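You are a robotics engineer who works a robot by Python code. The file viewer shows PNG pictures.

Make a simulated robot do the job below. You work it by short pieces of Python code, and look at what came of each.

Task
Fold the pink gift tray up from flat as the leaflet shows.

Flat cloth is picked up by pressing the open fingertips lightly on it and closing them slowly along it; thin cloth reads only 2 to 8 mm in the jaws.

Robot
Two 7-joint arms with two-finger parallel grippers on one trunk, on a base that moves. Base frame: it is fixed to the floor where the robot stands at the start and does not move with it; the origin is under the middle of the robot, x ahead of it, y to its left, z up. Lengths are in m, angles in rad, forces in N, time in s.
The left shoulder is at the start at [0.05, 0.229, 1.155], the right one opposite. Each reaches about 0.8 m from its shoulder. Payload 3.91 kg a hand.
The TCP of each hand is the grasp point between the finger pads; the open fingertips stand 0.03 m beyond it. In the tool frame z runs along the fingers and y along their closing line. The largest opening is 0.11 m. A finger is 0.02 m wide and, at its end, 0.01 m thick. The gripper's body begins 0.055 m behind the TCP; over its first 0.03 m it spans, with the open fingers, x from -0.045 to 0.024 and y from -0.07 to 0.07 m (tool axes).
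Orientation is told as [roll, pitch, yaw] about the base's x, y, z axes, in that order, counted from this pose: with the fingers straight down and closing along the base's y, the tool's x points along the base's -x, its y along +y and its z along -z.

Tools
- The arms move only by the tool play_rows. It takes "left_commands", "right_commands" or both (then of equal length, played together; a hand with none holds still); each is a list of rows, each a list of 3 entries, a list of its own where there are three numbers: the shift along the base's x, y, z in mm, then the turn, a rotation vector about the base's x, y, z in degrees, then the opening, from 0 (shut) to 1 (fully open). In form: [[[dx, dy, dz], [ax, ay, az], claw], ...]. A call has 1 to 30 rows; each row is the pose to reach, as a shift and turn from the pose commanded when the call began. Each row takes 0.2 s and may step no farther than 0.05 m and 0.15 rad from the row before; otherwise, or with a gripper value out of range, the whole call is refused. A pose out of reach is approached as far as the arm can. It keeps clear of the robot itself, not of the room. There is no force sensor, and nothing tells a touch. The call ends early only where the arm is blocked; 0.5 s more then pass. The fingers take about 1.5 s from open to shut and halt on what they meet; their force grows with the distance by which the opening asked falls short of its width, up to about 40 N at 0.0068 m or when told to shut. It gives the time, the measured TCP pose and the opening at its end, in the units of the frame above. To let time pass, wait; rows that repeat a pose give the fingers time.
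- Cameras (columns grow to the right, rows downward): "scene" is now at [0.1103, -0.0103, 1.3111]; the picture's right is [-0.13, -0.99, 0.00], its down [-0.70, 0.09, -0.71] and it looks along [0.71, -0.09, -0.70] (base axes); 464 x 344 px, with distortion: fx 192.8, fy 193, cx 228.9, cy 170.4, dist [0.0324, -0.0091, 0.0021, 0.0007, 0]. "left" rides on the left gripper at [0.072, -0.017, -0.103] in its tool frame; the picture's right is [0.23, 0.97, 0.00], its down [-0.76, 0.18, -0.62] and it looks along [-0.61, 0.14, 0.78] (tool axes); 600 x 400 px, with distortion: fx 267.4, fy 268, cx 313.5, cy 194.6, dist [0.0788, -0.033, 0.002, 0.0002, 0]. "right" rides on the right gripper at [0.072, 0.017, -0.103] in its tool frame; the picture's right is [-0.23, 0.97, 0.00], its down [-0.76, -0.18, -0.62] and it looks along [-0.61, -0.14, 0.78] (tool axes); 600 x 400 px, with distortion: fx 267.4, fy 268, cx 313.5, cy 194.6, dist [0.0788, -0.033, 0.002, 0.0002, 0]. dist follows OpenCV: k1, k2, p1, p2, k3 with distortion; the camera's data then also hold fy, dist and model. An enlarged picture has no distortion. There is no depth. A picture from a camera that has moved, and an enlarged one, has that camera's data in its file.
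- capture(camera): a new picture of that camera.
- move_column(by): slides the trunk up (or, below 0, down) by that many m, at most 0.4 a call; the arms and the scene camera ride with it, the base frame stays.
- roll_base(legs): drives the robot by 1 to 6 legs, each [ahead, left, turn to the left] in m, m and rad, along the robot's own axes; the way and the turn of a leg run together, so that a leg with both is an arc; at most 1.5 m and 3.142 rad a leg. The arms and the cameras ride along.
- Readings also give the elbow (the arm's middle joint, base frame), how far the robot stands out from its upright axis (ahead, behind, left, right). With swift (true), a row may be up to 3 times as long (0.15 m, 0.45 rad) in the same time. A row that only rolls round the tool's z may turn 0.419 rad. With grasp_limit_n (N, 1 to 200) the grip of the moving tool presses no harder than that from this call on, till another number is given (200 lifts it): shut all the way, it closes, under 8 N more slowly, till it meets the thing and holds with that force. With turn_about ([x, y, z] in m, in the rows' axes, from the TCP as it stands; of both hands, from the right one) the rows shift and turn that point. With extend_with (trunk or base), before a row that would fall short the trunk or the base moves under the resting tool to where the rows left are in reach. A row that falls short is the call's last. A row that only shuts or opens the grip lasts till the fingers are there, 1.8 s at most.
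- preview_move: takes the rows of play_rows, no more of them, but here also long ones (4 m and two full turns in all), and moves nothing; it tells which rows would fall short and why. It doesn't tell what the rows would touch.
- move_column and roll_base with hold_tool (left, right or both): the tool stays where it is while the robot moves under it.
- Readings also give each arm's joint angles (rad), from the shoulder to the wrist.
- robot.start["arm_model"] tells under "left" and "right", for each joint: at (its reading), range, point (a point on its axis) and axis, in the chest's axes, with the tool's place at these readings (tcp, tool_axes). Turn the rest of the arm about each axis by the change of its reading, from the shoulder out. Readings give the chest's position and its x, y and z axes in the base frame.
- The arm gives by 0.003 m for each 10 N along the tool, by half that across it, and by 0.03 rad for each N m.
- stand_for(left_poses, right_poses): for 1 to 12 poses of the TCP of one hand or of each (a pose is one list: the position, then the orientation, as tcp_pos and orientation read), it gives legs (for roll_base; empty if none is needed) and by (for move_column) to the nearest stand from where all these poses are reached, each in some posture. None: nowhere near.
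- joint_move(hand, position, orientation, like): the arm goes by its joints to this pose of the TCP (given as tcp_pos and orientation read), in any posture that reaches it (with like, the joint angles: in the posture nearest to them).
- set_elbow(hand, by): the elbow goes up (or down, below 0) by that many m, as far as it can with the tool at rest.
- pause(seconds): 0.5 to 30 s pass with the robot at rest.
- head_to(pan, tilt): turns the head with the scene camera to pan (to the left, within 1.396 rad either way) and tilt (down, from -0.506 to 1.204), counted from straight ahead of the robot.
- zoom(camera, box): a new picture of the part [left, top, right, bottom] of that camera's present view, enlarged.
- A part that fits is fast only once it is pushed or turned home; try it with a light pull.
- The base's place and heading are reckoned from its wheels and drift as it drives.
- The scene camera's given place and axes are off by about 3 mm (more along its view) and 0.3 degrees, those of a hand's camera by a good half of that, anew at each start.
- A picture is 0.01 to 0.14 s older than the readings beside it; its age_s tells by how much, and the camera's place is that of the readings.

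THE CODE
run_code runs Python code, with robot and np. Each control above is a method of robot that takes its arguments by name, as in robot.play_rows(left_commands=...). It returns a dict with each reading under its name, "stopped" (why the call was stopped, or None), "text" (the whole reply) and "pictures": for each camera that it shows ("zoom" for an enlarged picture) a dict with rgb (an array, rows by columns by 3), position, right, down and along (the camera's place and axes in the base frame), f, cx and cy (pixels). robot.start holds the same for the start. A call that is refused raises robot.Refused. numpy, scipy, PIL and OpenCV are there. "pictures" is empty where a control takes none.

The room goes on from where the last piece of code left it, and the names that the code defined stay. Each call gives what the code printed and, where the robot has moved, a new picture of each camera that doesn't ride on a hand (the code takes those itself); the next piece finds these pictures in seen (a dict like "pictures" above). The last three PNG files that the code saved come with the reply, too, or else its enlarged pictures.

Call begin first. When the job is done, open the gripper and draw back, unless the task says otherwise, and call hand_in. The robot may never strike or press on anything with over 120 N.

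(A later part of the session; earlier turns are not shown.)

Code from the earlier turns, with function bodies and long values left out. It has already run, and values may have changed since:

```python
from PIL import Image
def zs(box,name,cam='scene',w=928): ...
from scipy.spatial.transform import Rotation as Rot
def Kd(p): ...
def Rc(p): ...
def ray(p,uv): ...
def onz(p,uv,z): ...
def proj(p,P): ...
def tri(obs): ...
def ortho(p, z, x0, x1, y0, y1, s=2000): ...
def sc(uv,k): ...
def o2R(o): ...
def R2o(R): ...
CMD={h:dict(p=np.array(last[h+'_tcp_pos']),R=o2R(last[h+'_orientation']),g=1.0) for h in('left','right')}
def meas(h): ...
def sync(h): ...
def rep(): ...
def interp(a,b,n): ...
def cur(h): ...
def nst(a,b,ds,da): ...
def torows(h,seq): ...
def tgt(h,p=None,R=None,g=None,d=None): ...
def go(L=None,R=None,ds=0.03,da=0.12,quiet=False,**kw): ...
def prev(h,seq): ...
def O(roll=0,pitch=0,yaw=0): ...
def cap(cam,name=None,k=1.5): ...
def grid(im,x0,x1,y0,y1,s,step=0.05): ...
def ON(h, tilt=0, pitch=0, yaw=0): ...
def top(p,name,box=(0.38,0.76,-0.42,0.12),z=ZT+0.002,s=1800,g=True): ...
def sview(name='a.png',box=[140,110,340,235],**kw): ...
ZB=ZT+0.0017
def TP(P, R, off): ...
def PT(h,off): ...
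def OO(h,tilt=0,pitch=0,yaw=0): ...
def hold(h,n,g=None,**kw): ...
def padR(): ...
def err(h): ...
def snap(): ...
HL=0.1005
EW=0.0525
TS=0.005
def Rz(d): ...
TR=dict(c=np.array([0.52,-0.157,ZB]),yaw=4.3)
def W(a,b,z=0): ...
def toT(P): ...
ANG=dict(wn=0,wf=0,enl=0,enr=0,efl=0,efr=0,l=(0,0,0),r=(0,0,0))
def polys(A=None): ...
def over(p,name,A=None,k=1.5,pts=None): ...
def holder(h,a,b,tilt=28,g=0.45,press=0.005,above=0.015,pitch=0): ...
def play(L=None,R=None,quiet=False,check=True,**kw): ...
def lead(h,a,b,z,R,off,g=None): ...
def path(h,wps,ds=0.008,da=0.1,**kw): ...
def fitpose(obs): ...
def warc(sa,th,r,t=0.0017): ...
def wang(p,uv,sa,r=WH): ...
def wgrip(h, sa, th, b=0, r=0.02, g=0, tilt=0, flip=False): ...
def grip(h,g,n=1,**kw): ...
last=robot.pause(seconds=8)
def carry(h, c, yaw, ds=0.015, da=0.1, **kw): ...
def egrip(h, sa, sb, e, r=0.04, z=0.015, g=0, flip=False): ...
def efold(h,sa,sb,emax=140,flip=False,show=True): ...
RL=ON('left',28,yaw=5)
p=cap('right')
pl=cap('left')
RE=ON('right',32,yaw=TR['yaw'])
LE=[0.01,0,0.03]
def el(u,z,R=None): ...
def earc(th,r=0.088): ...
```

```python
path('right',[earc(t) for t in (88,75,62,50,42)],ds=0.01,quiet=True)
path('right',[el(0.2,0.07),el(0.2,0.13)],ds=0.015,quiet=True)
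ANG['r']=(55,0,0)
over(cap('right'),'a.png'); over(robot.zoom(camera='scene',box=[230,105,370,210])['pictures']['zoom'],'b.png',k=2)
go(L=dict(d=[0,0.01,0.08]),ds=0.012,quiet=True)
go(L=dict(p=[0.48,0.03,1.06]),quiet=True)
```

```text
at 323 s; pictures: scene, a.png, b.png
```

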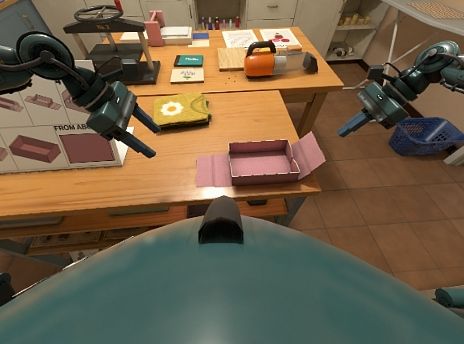

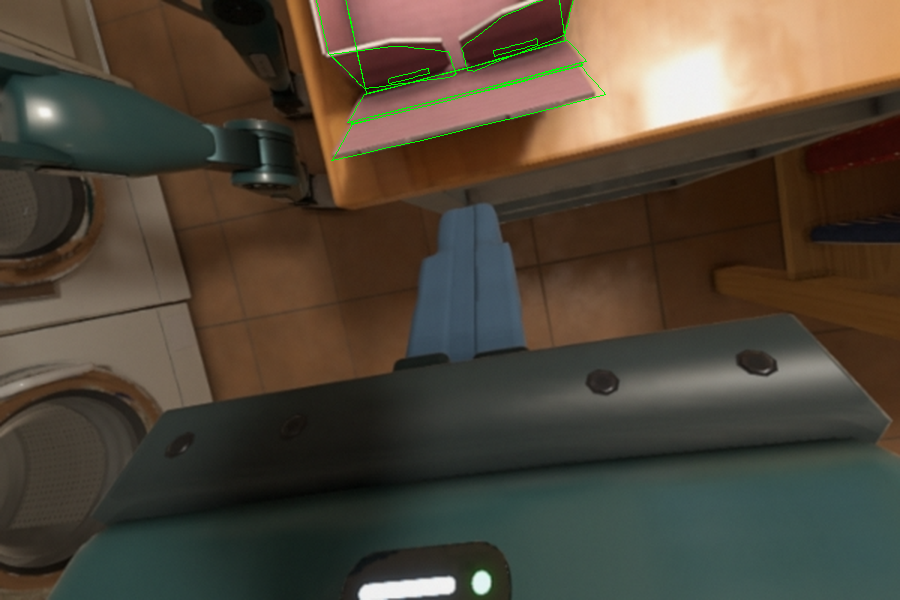

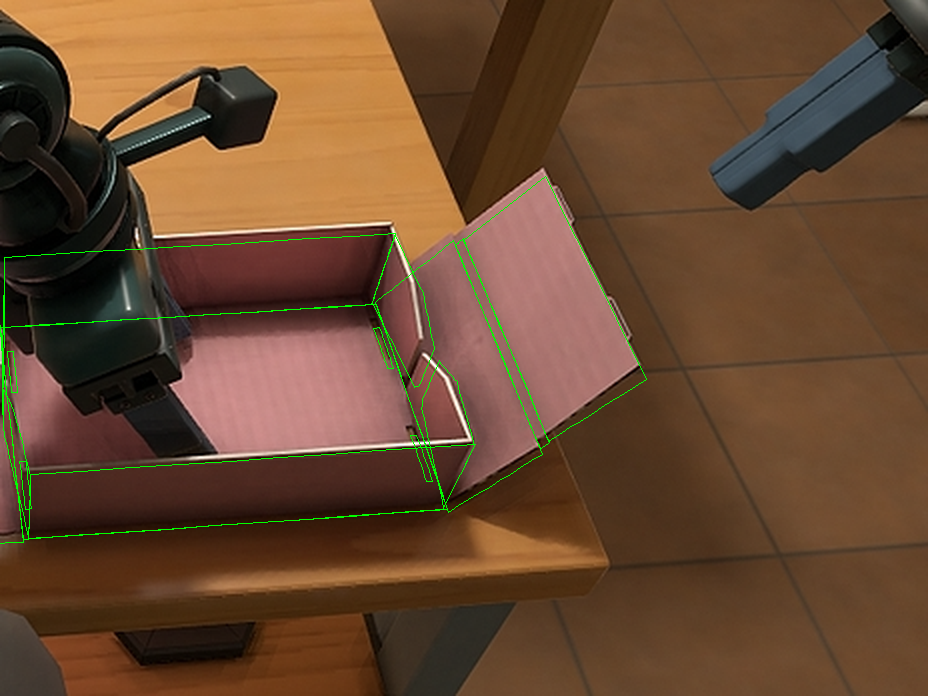

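```python
path('right',[wgrip('right',-1,90,0,0.135,0.3)],ds=0.025,quiet=True)
path('right',[wgrip('right',-1,90,0,0.022,0.3)],ds=0.015,quiet=True)
over(cap('right'),'c.png')
for g in (0.12,0.0): grip('right',g,quiet=True)
rep()
carry('right',TR['c']+[0,0,0.035],TR['yaw'],ds=0.01,quiet=True)
carry('right',[0.545,-0.262,ZB+0.035],-175.0,quiet=True)
carry('right',[0.545,-0.262,ZB],-175.0,ds=0.006)
grip('right',0.3,quiet=True)
TR['yaw']=5.0; ANG['l']=(55,0,0);ANG['r']=(0,0,0)
go(R=dict(d=[0,0,0.06]),ds=0.015,quiet=True)
over(cap('right'),'a.png')
```

```text
t 329.6 stopped None
 left p [0.4809 0.0315 1.0594] o [ 0.  27.9 94.8] w 0.0713 err mm [ 0.9  1.5 -0.6] deg [ 0.1  0.  -0.2]
 right p [ 0.4787 -0.2686  0.9122] o [ -0.1   0.1 -85.2] w 0.0012 err mm [-0.2 -0.8 -1.2] deg [ 0.1  0.1 -0.2]
t 339.7 stopped None
 left p [0.4809 0.0315 1.0594] o [ 0.  27.9 94.8] w 0.0713 err mm [ 0.9  1.5 -0.6] deg [ 0.1  0.  -0.2]
 right p [ 0.6112 -0.2564  0.9129] o [ 0.1  0.1 94.9] w 0.0008 err mm [ 0.1 -0.2 -0.5] deg [-0.1  0.1 -0.1]
at 342 s; pictures: scene, c.png, a.png
```

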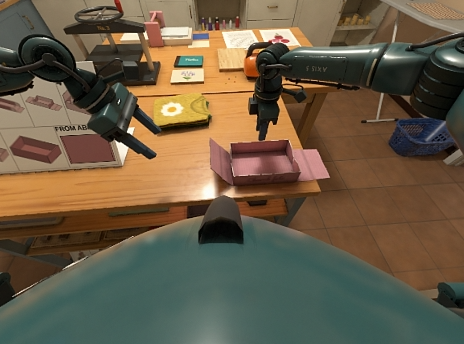

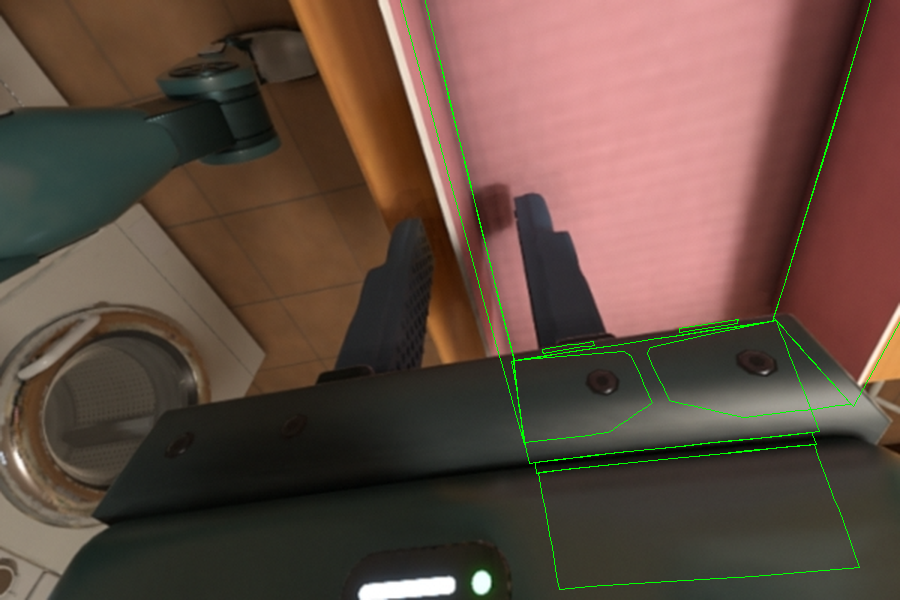

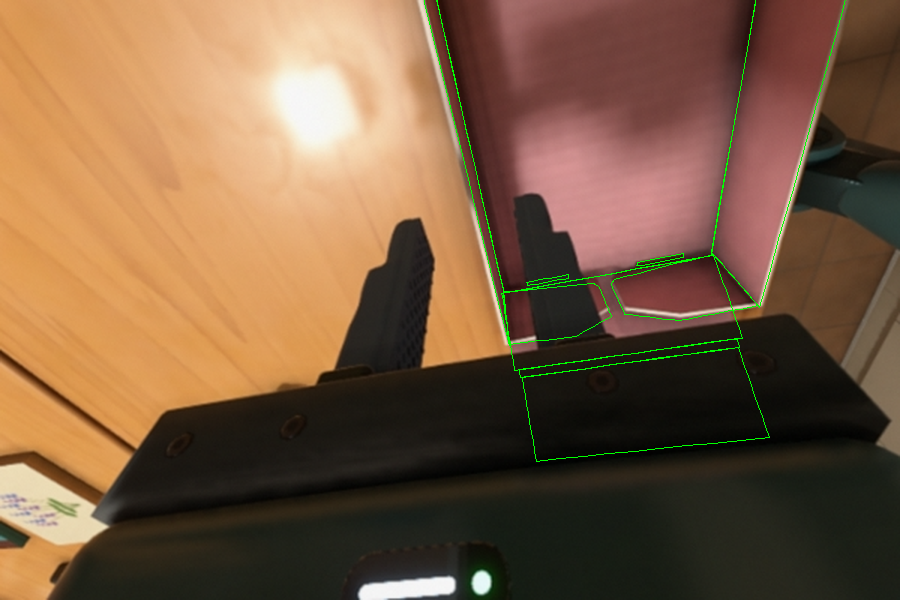

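```python
go(R=dict(p=W(0,-0.18,0.17)),quiet=True)
go(R=dict(R=O(0,0,-180)),quiet=True,da=0.14)
go(R=dict(p=W(0,-0.2,0.13),R=RE,g=0),quiet=True,da=0.14)
go(L=dict(p=TP(W(0.0,0.02,0.11),RL,[-0.01,0,0.03]),R=RL,g=0.65),quiet=True)
holder('left',0.0,0.02,g=0.65,press=0.005)
over(cap('right'),'c.png')
```

```text
t 354.7 stopped None
 left p [ 0.5441 -0.2358  0.8925] o [-0.1 28.1 94.8] w 0.0713 err mm [1.3 1.  4.9] deg [-0.1 -0.1 -0.1]
 right p [ 0.5625 -0.4625  0.9928] o [  0.2  32.  -85. ] w 0.0000 err mm [ 0.1 -1.3  1.4] deg [ 0.  -0.2 -0.1]
at 355 s; pictures: scene, c.png
```

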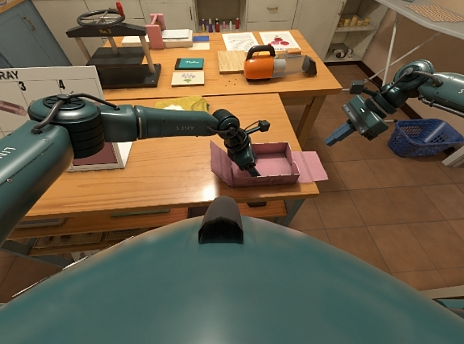

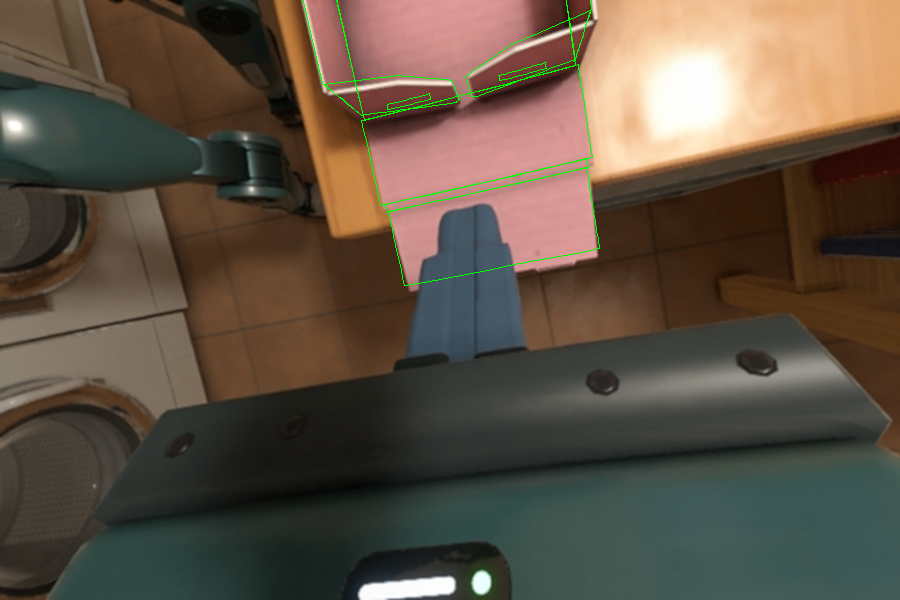

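```python
TR['c']=W(0.001,-0.003)
path('right',[el(0.24,0.04)],ds=0.025,quiet=True)
path('right',[el(0.24,-0.02)],ds=0.015,quiet=True)
path('right',[el(0.198,-0.02),el(0.193,-0.004),el(0.19,0.012)]+[earc(t) for t in (15,25,35,45,55,65,75,85,92,98)],ds=0.007)
ANG['r']=(88,10,10)
def sz(name='b.png',box=[215,105,355,210],A=None,ov=True):
    p=robot.zoom(camera='scene',box=box)['pictures']['zoom']
    if ov: over(p,name,A,k=2)
    else: Image.fromarray(p['rgb']).resize((928,696),Image.LANCZOS).save(name)
    return p
over(cap('right'),'a.png'); sz(ov=False);
```

```text
t 366.4 stopped None
 left p [ 0.5442 -0.236   0.8924] o [-0.1 28.2 94.7] w 0.0713 err mm [1.4 0.8 4.8] deg [-0.2 -0.1 -0.3]
 right p [ 0.5577 -0.3785  0.9696] o [  0.2  32.  -84.9] w 0.0000 err mm [1.5 0.3 0.7] deg [-0.  -0.2 -0. ]
at 366 s; pictures: scene, a.png, b.png
```

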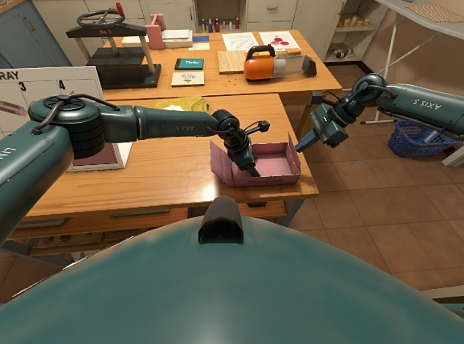

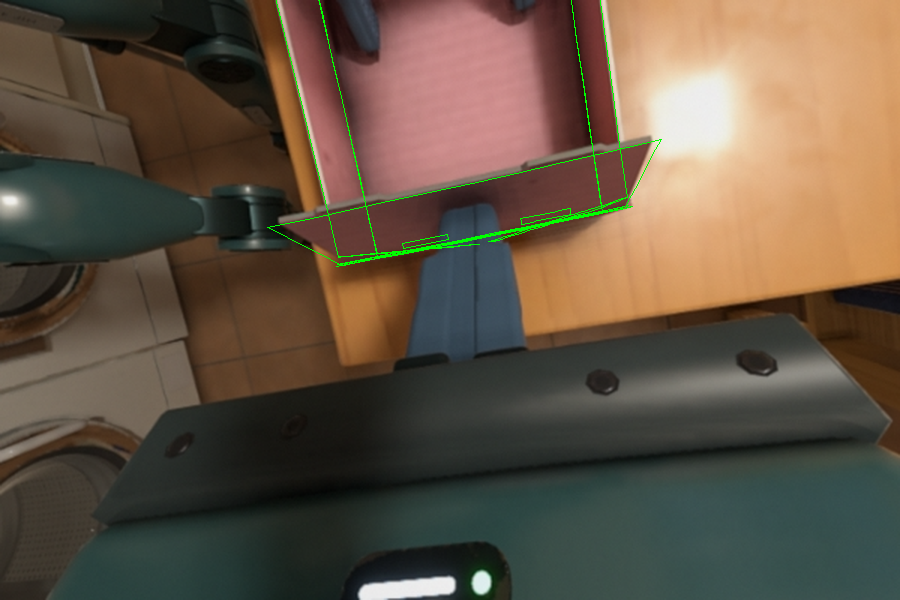

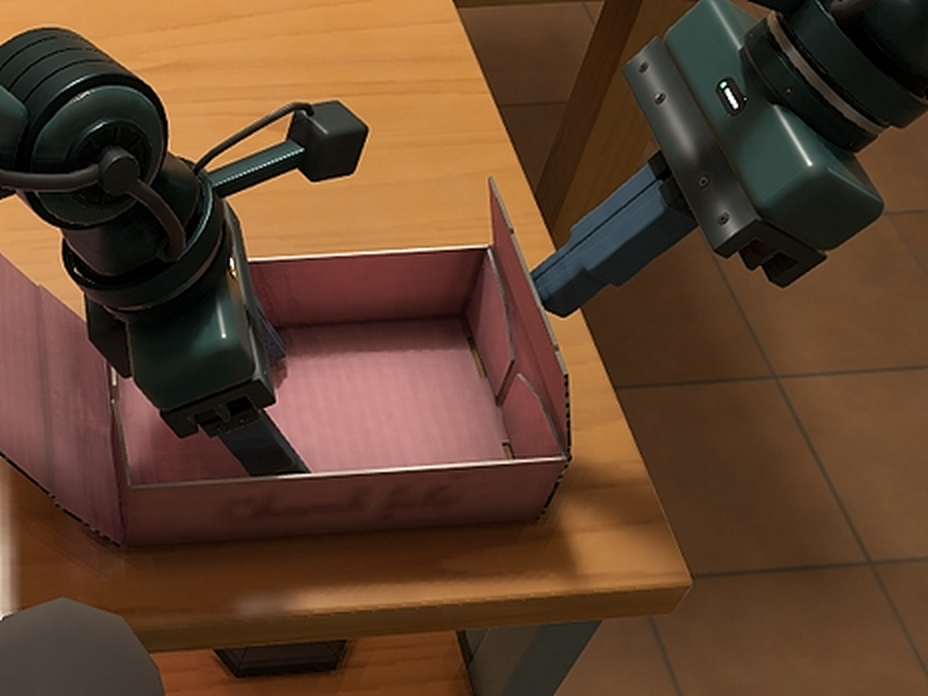

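```python
path('right',[earc(t) for t in (88,75,62,50,42)],ds=0.01,quiet=True)
path('right',[el(0.215,0.07)],ds=0.015,quiet=True)
ANG['r']=(55,0,0)
def RF(t,h='right'):
    s=1 if h=='right' else -1
    return Rz(TR['yaw'])@Rot.from_euler('x',s*t,degrees=True).as_matrix()@O(0,0,180)
def tips(U,t,w,h='right',a=0.0):
    s=1 if h=='right' else -1
    tr=np.radians(t); c=np.array(U)+w/2*np.array([np.cos(tr),-np.sin(tr)]); R=RF(t,h)
    return (TP(W(a,-s*c[0],c[1]),R,[0,0,0.03]),R,w/0.11)
def Uof(psi,r):
    q=np.radians(psi)
    return np.array([HL,EW])+TS*np.array([-np.sin(q/2),np.cos(q/2)])+r*np.array([-np.sin(q),np.cos(q)])+0.0017*np.array([np.cos(q),np.sin(q)])
def two(psi,r=0.035,zl=0.03,ul=0.1028,h='right'):
    U=Uof(psi,r); d=np.array([ul,zl])-U; t=np.degrees(np.arctan2(-d[1],d[0])); w=np.linalg.norm(d)
    if t>60: t=60; w=0.06
    if t<0: t=0; w=ul-U[0]
    return tips(U,t,w,h)
def chain(th,r=0.088,h='right'):
    t=np.radians(th); return tips((HL+r*np.cos(t)+0.006*np.sin(t),r*np.sin(t)-0.006*np.cos(t)),60,0.06,h)
wps=[tips((0.18,0.085),60,0.06),chain(52),chain(70),chain(90)]+[two(q) for q in (10,25,40,50,60,70,80,90,100,110,120,130,140,150,160,170,180)]
for w_ in wps: print(toT(w_[0]).round(4),round(w_[2]*0.11,4),end=' | ')
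prev('right',wps)
```

```text
[ 0.    -0.221  0.074] 0.06 | [ 0.     -0.2004  0.0547] 0.06 | [ 0.     -0.1772  0.0697] 0.06 | [ 0.     -0.1475  0.077 ] 0.06 | [ 0.     -0.1366  0.0813] 0.06 | [ 0.     -0.1271  0.0788] 0.06 | [-0.     -0.1186  0.0741] 0.06 | [ 0.     -0.1135  0.0707] 0.0591 | [-0.     -0.1097  0.0709] 0.0572 | [ 0.     -0.106   0.0705] 0.0549 | [-0.     -0.1025  0.0698] 0.0523 | [-0.     -0.0992  0.0687] 0.0494 | [ 0.     -0.0962  0.0673] 0.0461 | [-0.     -0.0934  0.0656] 0.0426 | [ 0.     -0.0908  0.0637] 0.0388 | [-0.     -0.0884  0.0616] 0.0349 | [-0.     -0.0874  0.0585] 0.0308 | [-0.     -0.0897  0.0543] 0.0261 | [ 0.     -0.0924  0.0511] 0.0208 | [-0.     -0.0953  0.0488] 0.015 | [-0.     -0.0983  0.0475] 0.009 | every row is in reach
at 370 s; pictures: scene
```

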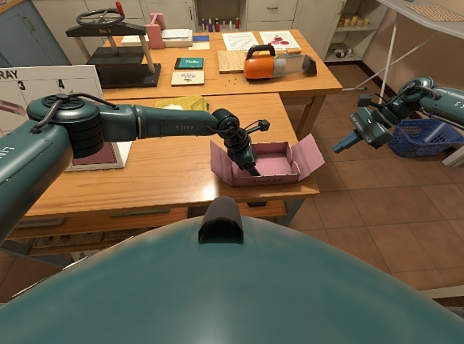

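```python
path('right',[tips((0.22,0.10),60,0.06)],ds=0.02,da=0.13,quiet=True)
path('right',[tips((0.18,0.07),60,0.06)],ds=0.015,quiet=True)
over(cap('right'),'c.png')
path('right',[chain(t) for t in (50,60,70,80,90)]+[two(q) for q in (10,20,30,40)],ds=0.008)
ANG['r']=(90,21,21)
over(cap('right'),'a.png'); sz(ov=False);
```

```text
t 377.8 stopped None
 left p [ 0.5443 -0.2361  0.8924] o [-0.1 28.2 94.7] w 0.0713 err mm [1.5 0.7 4.8] deg [-0.2 -0.1 -0.3]
 right p [ 0.5564 -0.3831  0.9349] o [-6.010e+01  1.000e-01 -1.752e+02] w 0.0597 err mm [-0.2 -0.1 -0.6] deg [ 0.1 -0.1 -0.2]
at 378 s; pictures: scene, c.png, a.png, b.png
```

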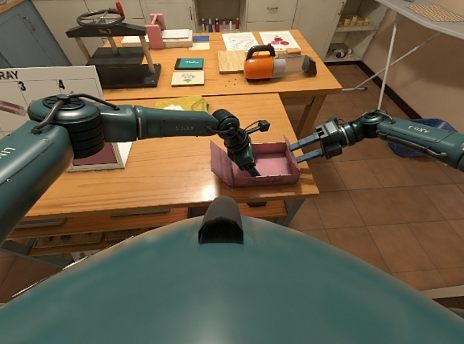

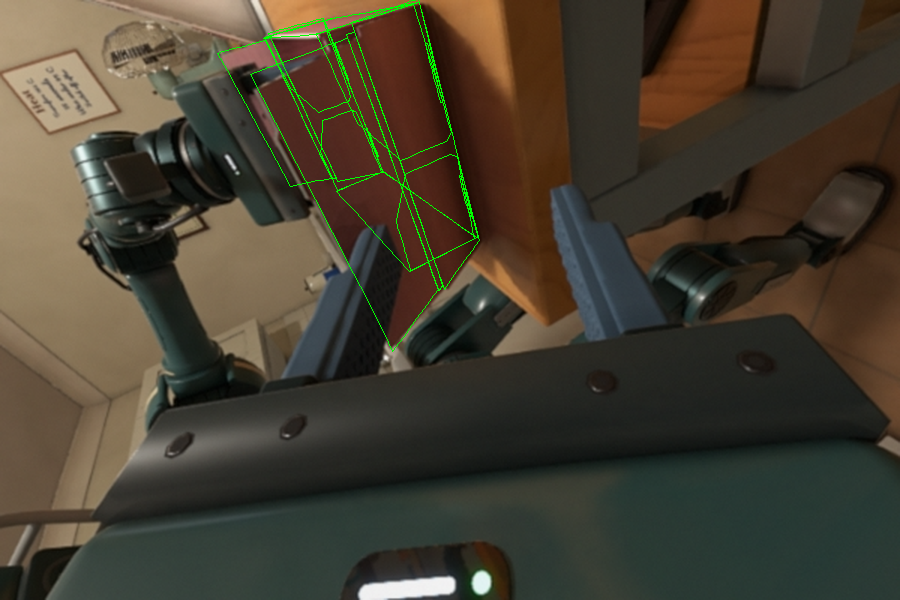

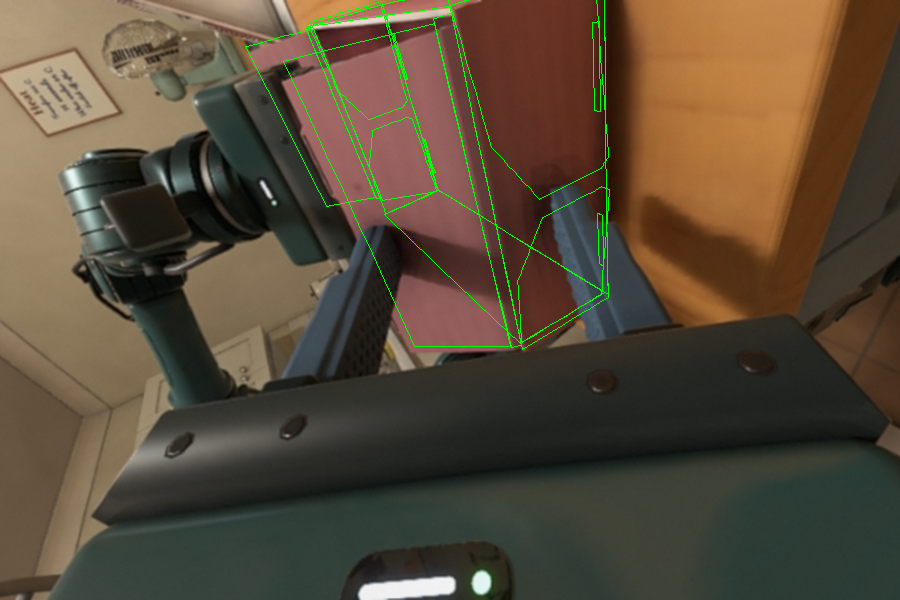

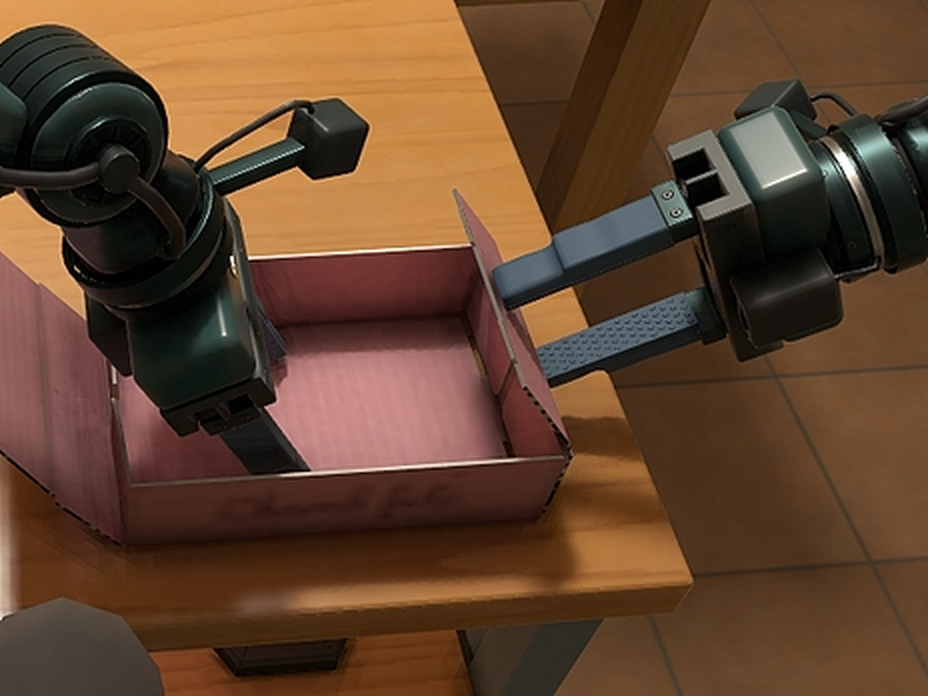

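```python
def step(h,w_,quiet=True):
    c=cur(h); n=nst(c,w_,0.01,0.13); s=interp(c,w_,n); s=[(a,b,w_[2]) for a,b,_ in s]
    play(**{'L' if h=='left' else 'R':s},quiet=True)
    print(err(h),'w %.4f cmd %.4f'%(last[h+'_grip_width'],w_[2]*0.11),err('left' if h=='right' else 'right'))
for q in (48,66,79,91):
    w_=two(q)
    if q==48: w_=(w_[0],w_[1],CMD['right']['g'])
    step('right',w_)
ANG['r']=(90,45,46); over(cap('right'),'c.png')
for q in (102,112): step('right',two(q))
ANG['r']=(90,56,56)
over(cap('right'),'a.png'); sz(ov=False);
```

```text
[3.1 0.9 0.8] w 0.0598 cmd 0.0600 [1.5 0.7 4.8]
[ 1.4 -1.7  1.7] w 0.0559 cmd 0.0559 [1.5 0.7 4.8]
[1.4 0.2 0.8] w 0.0529 cmd 0.0526 [1.5 0.7 4.8]
[-0.8  0.2  2. ] w 0.0488 cmd 0.0491 [1.5 0.7 4.8]
[ 1.2 -0.   1. ] w 0.0451 cmd 0.0454 [1.5 0.7 4.8]
[ 1.8 -0.3 -1. ] w 0.0426 cmd 0.0419 [1.5 0.6 4.8]
at 383 s; pictures: scene, c.png, a.png, b.png
```

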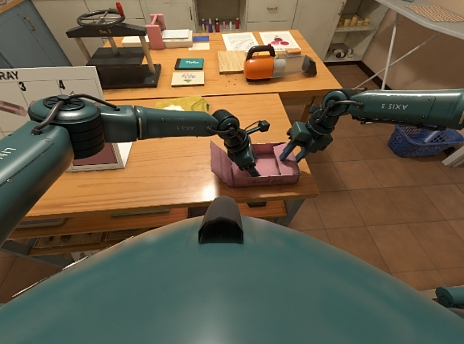

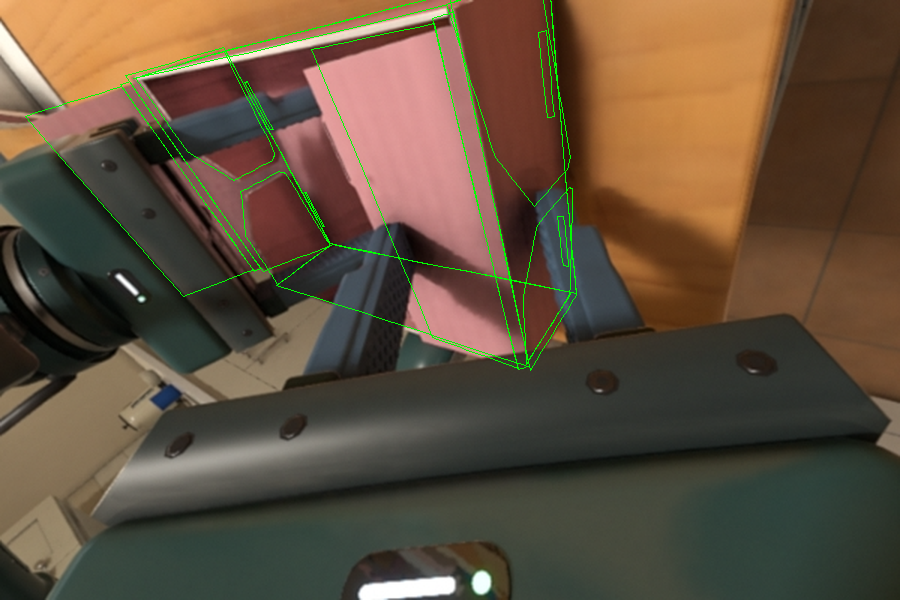

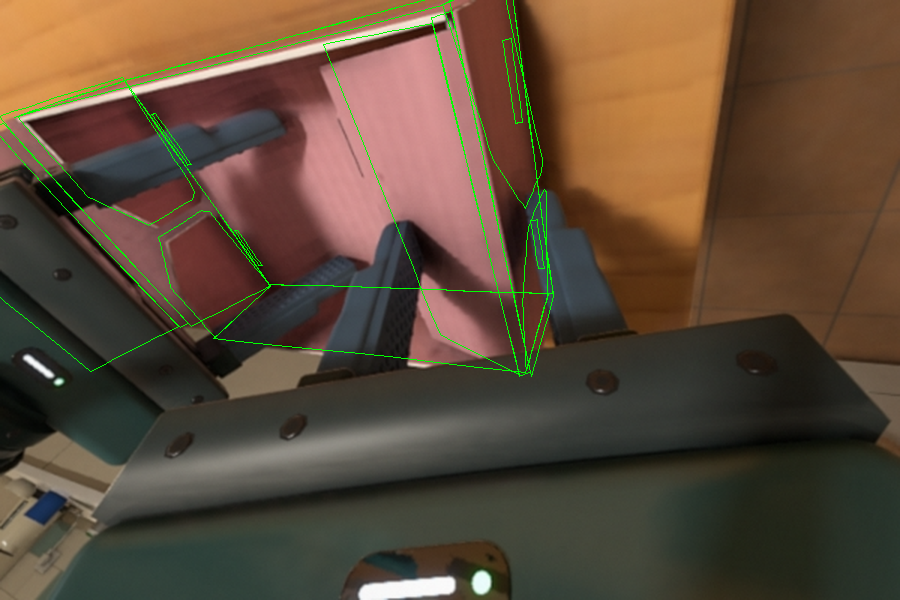

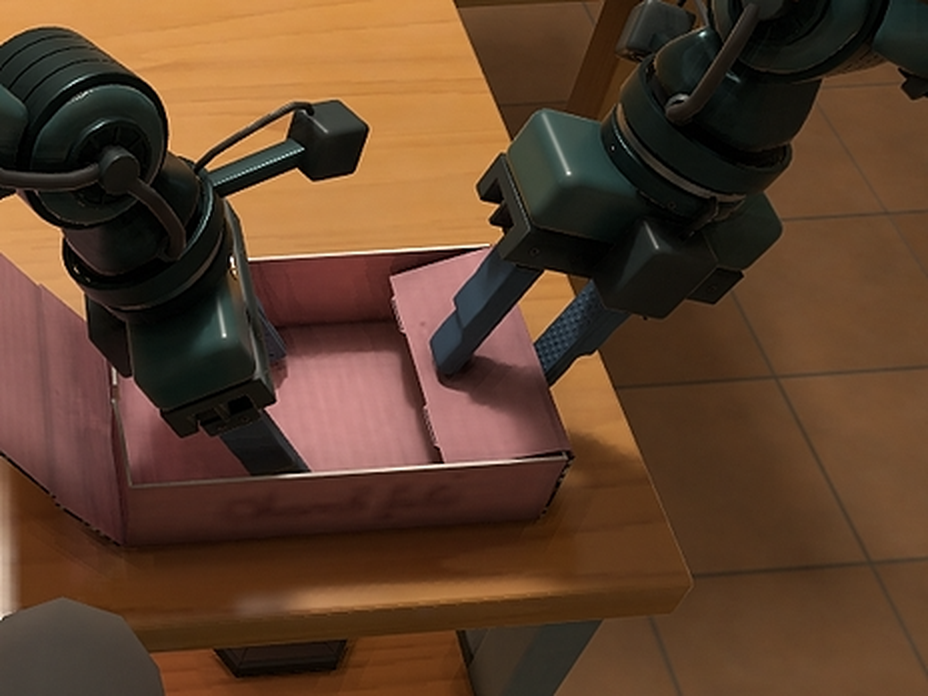

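```python
for q in (121,130): step('right',two(q))
go(L=dict(d=[0,0.012,0.02]),ds=0.008,quiet=True)
go(L=dict(p=TP(W(0,0.02,0.08),ON('left',55,yaw=5),[0,0,0.03]),R=ON('left',55,yaw=5),g=1),ds=0.015)
ANG['r']=(90,65,65)
over(cap('right'),'a.png'); sz(ov=False); cap('left','c.png');
```

```text
[-0.4 -0.4 -0.7] w 0.0380 cmd 0.0385 [1.5 0.6 4.8]
[-0.2 -0.7 -1.2] w 0.0355 cmd 0.0349 [1.5 0.6 4.8]
t 387.4 stopped None
 left p [ 0.5445 -0.2201  0.958 ] o [-0.2 55.  94.8] w 0.1099 err mm [ 2.1  0.4 -0.6] deg [ 0.  -0.1 -0.1]
 right p [ 0.5533 -0.354   0.9219] o [  -5.7    0.  -175. ] w 0.0354 err mm [-0.7 -1.1 -1.1] deg [ 0.1  0.  -0. ]
at 387 s; pictures: scene, a.png, b.png, c.png
```

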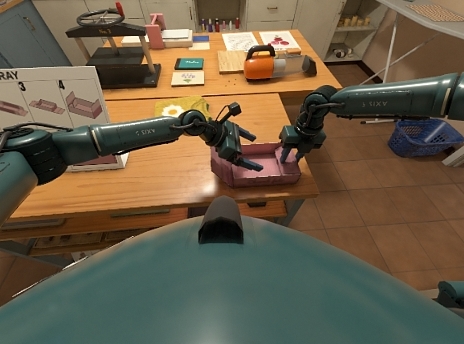

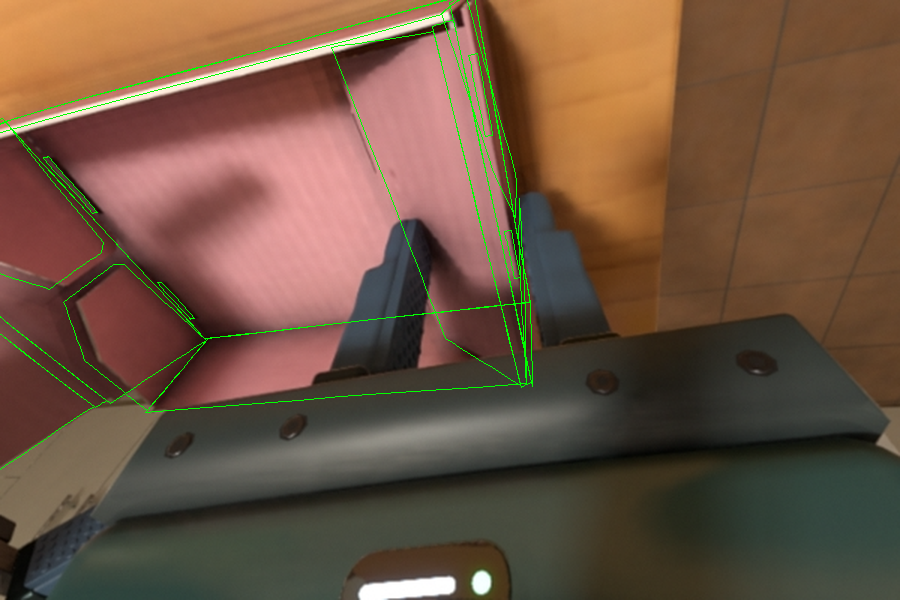

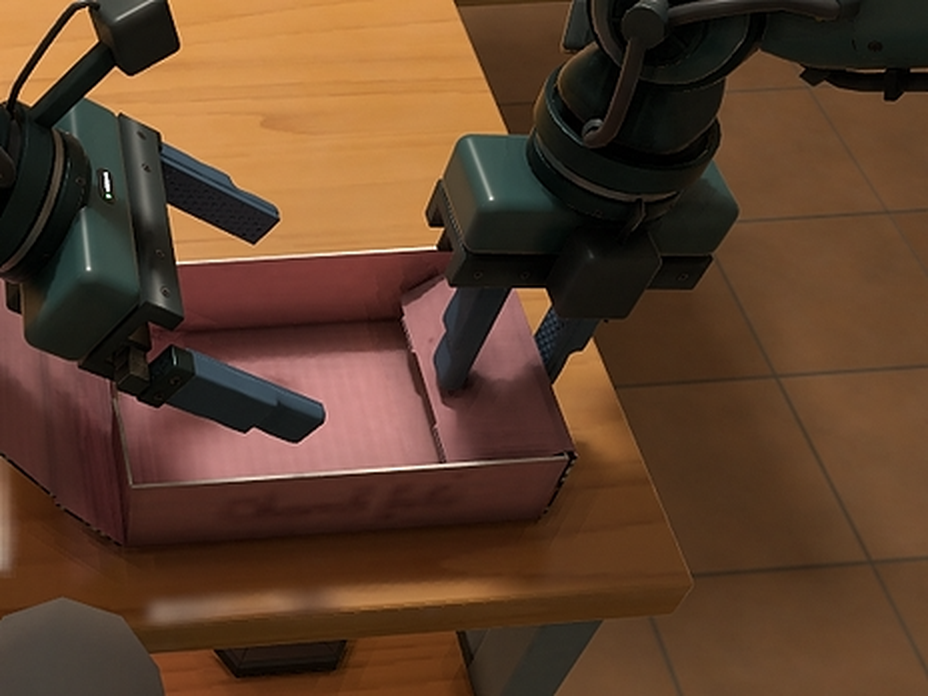

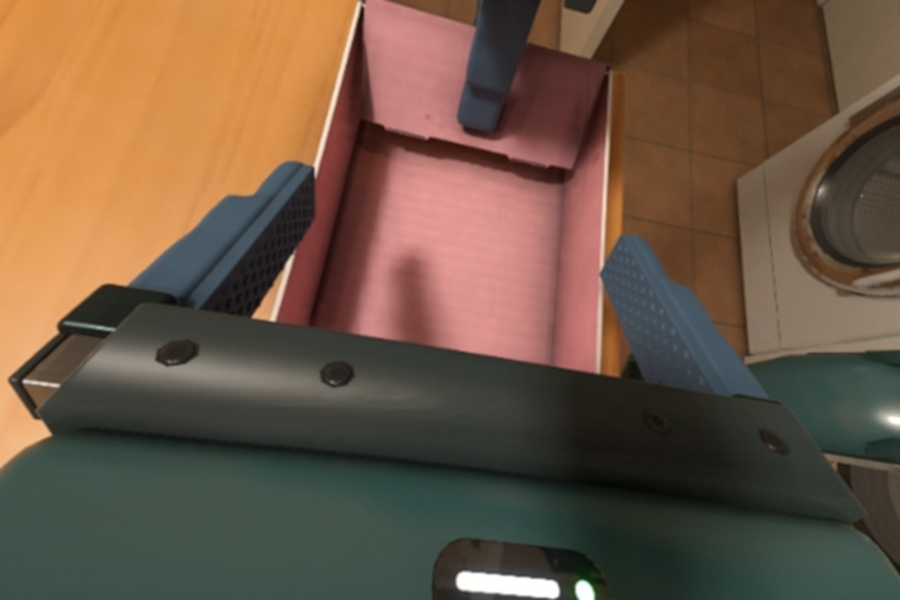

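```python
ims=[]
def lz(box=[220,0,420,130],cam='left'):
    z=robot.zoom(camera=cam,box=box)['pictures']['zoom']['rgb']; ims.append(z); return z
def sheet(name='a.png'):
    l=ims+[ims[-1]*0]*(len(ims)%2); Image.fromarray(np.vstack([np.hstack(l[i:i+2]) for i in range(0,len(l),2)])).save(name)
for q in (140,150,160,170):
    step('right',two(q)); lz()
sheet(); ANG['r']=(90,85,85); over(cap('right'),'b.png')
```

```text
[ 0.1 -1.2 -0.5] w 0.0290 cmd 0.0308 [ 0.8  0.1 -1.4]
[ 0.8 -0.4 -0.3] w 0.0242 cmd 0.0261 [ 0.4 -0.  -1.2]
[ 0.9 -0.   0.2] w 0.0200 cmd 0.0208 [ 0.5 -0.  -1.2]
[0.6 1.1 2.3] w 0.0140 cmd 0.0150 [ 0.4  0.2 -1.1]
at 393 s; pictures: scene, a.png, b.png
```

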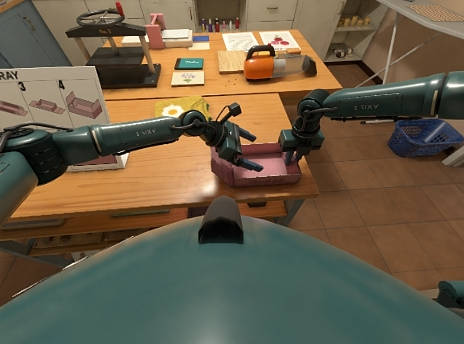

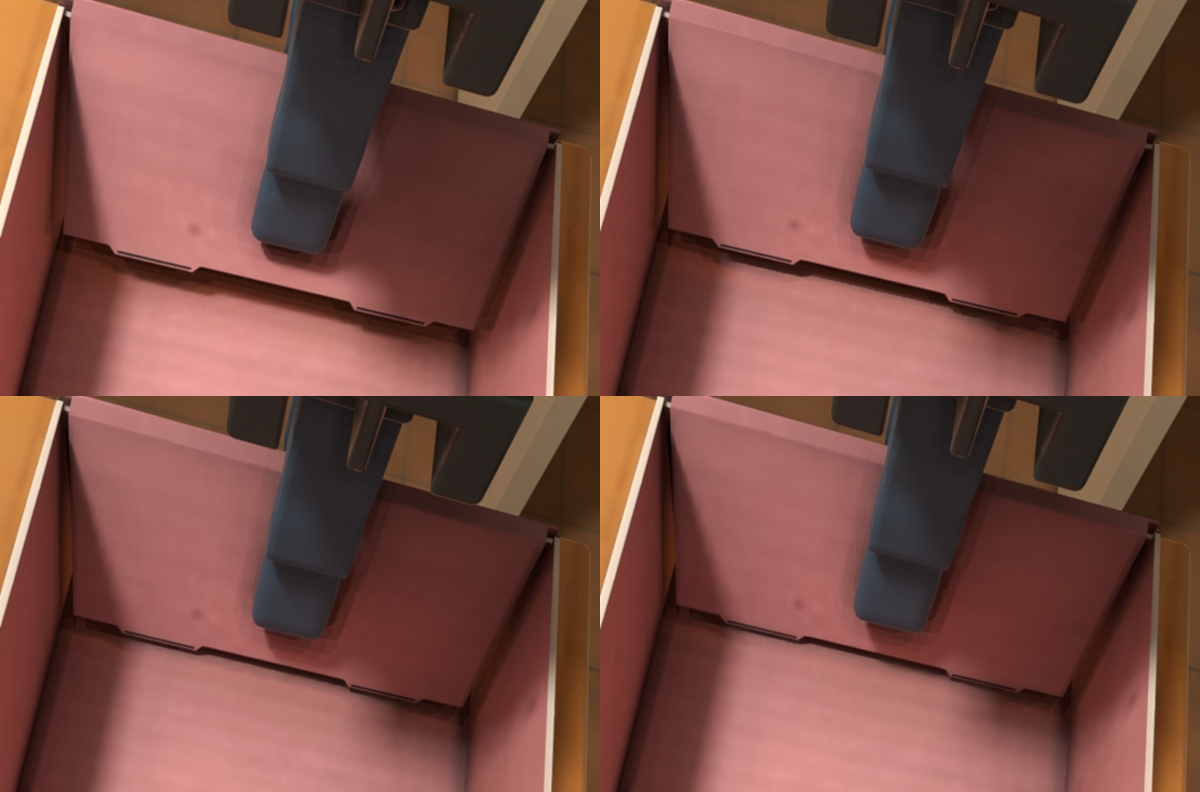

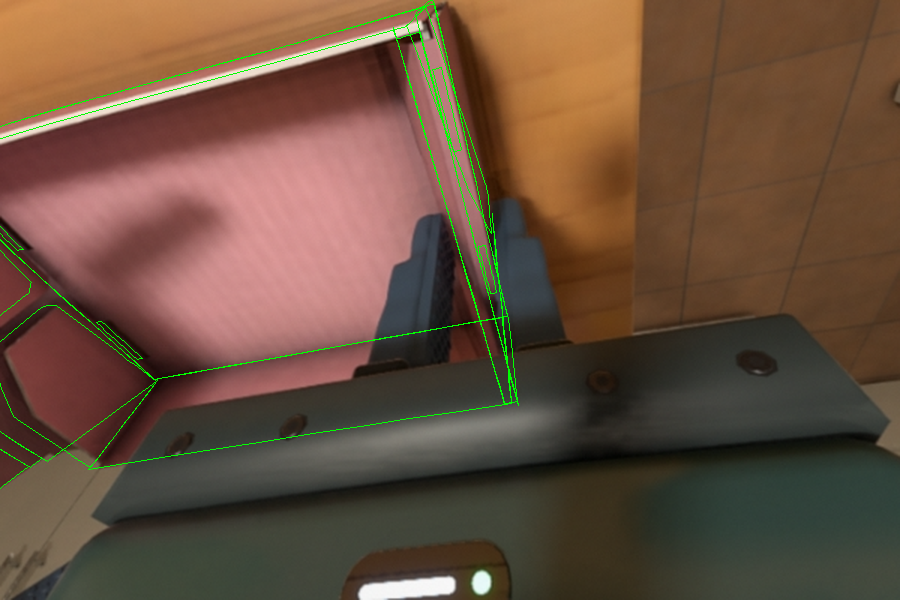

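```python
ims=[]
w_=two(178); w_=(w_[0]+[0,0,0.002],w_[1],0.0100/0.11)
step('right',w_); lz()
grip('right',0.0060/0.11,n=2,grasp_limit_n=25); lz()
sheet(); ANG['r']=(90,90,90); over(cap('right'),'b.png')
```

```text
[ 0.6 -1.4 -0.5] w 0.0127 cmd 0.0100 [ 0.6  0.1 -1.2]
t 394.4 stopped None
 left p [ 0.5429 -0.2205  0.9574] o [-0.2 55.  94.8] w 0.1099 err mm [ 0.5 -0.  -1.2] deg [ 0.  -0.1 -0.1]
 right p [ 0.5553 -0.3636  0.9109] o [  -0.5    0.2 -174.9] w 0.0121 err mm [ 0.5 -1.4 -0.2] deg [ 0.5 -0.1  0.1]
at 394 s; pictures: scene, a.png, b.png
```

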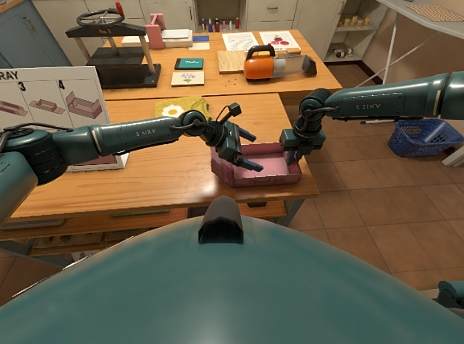

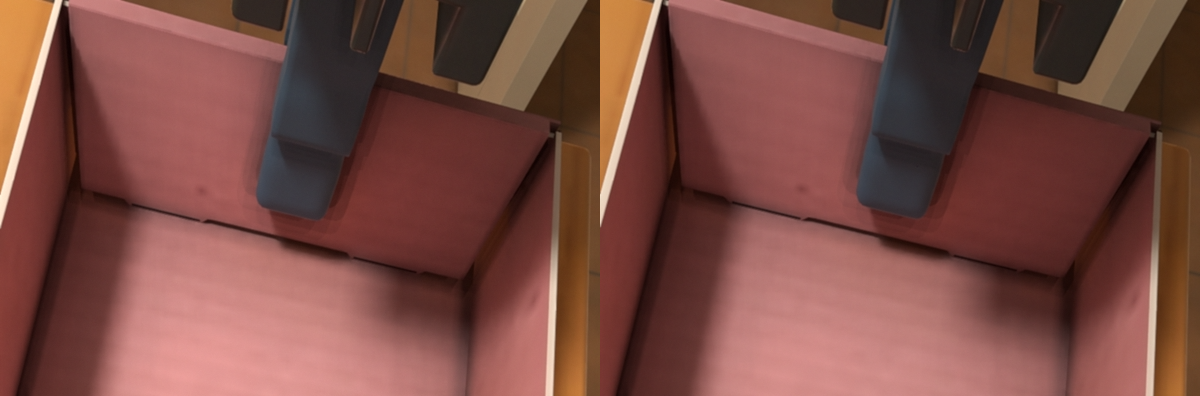

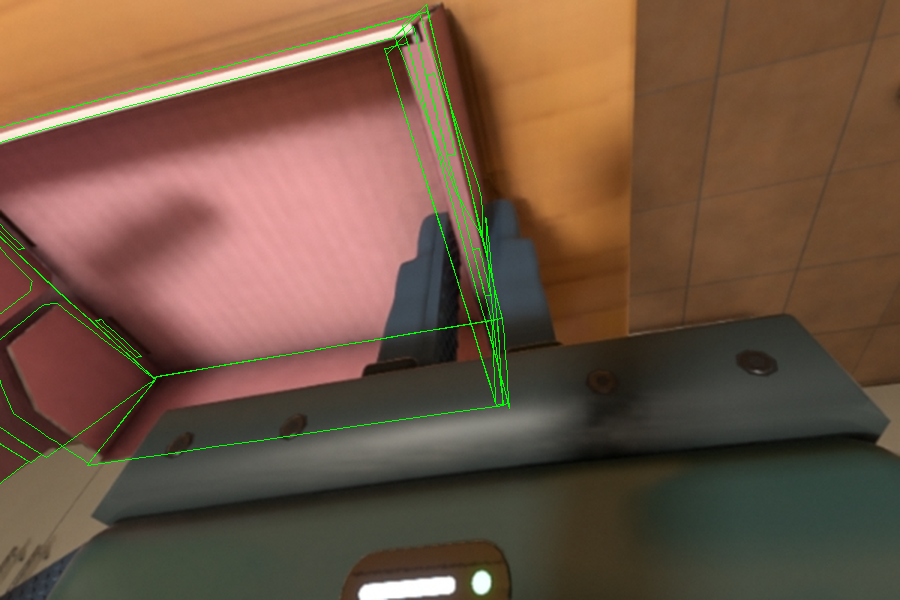

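```python
ims=[]
lz([235,45,310,95]); lz([320,60,395,110]); sheet()
pl=cap('left'); over(pl,'b.png')
z=robot.zoom(camera='left',box=[220,0,420,130])['pictures']['zoom']; over(z,'c.png',k=2)
```

```text
at 394 s; pictures: a.png, b.png, c.png
```

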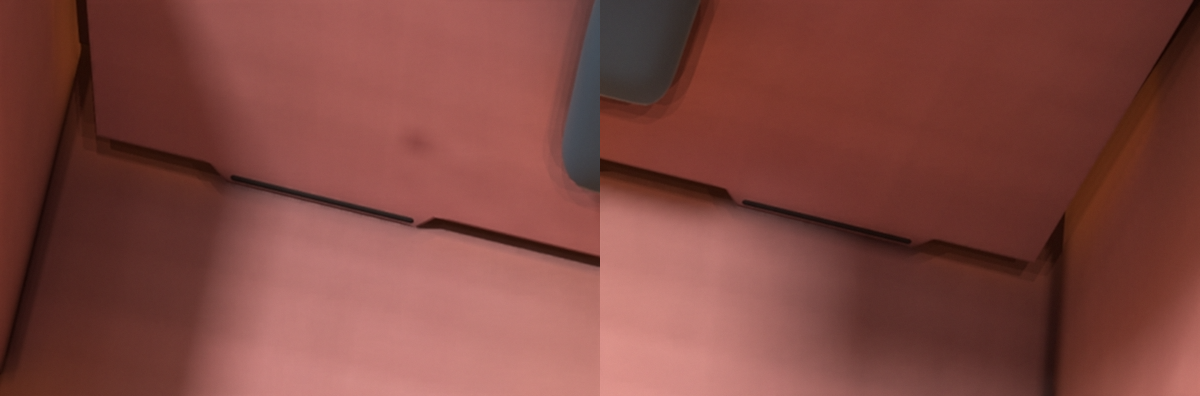

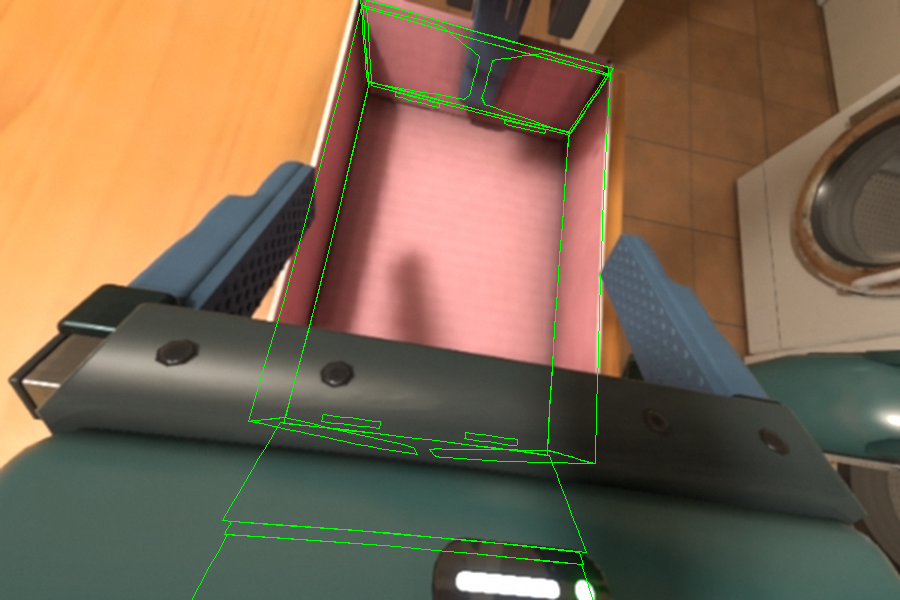

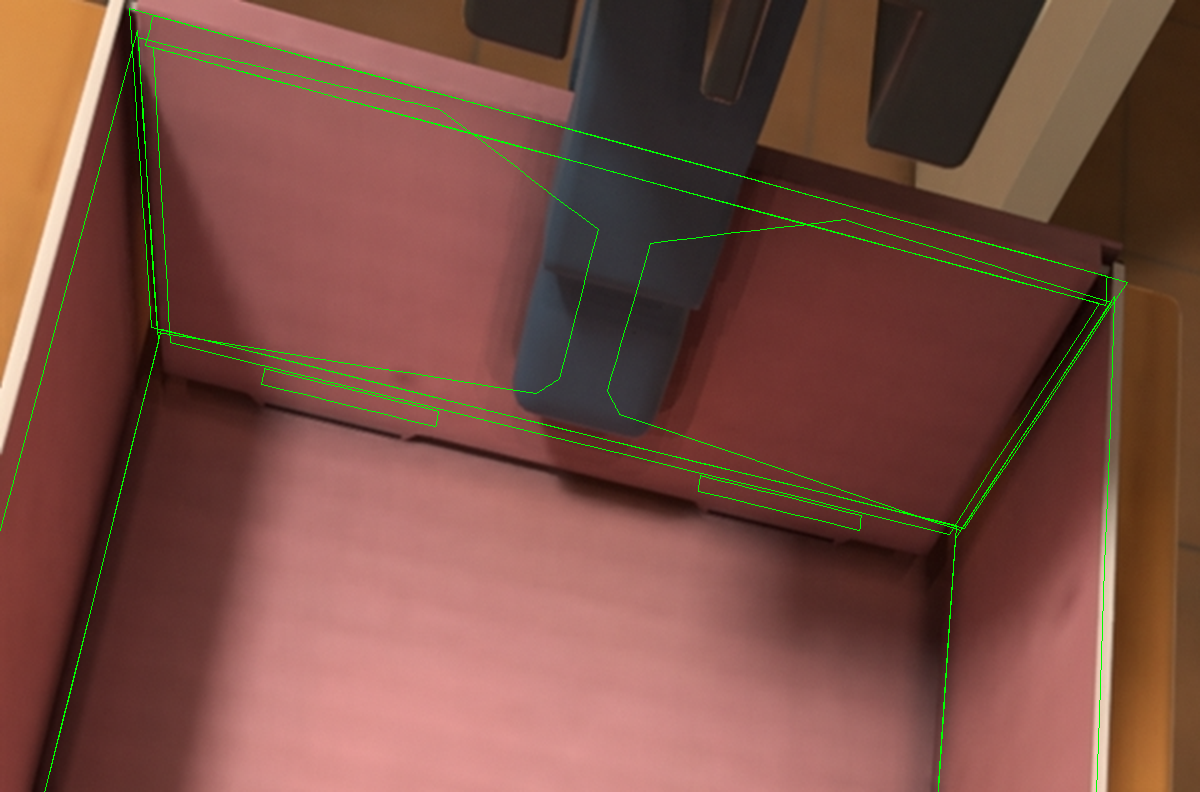

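```python
ims=[]
grip('right',0.019/0.11,n=2,quiet=True); print(last['right_grip_width']); lz()
path('right',[tips((0.0845,0.007),0,0.019)],ds=0.004); lz()
step('right',tips((0.0905,0.0075),0,0.0125)); lz()
step('right',tips((0.095,0.0085),0,0.006)); hold('right',2); lz()
sheet()
```

```text
0.0193
t 396.6 stopped None
 left p [ 0.5428 -0.2204  0.9575] o [-0.2 55.  94.8] w 0.1099 err mm [ 0.4  0.1 -1.1] deg [ 0.  -0.1 -0.1]
 right p [ 0.5549 -0.3603  0.8994] o [ 0.000e+00  1.000e-01 -1.749e+02] w 0.0198 err mm [ 0.4 -1.8  1. ] deg [ 0.  -0.1  0.1]
[ 0.5 -0.8 -0.6] w 0.0127 cmd 0.0125 [ 0.5  0.1 -1.1]
[ 0.4 -0.4 -1.1] w 0.0060 cmd 0.0060 [ 0.6  0.1 -1.2]
t 399.2 stopped None
 left p [ 0.543  -0.2204  0.9574] o [-0.2 55.  94.8] w 0.1099 err mm [ 0.6  0.1 -1.2] deg [ 0.  -0.1 -0.1]
 right p [ 0.5553 -0.3627  0.8988] o [   0.2    0.2 -174.9] w 0.0062 err mm [ 0.5 -0.2 -1.1] deg [-0.2 -0.2  0.1]
at 399 s; pictures: scene, a.png
```

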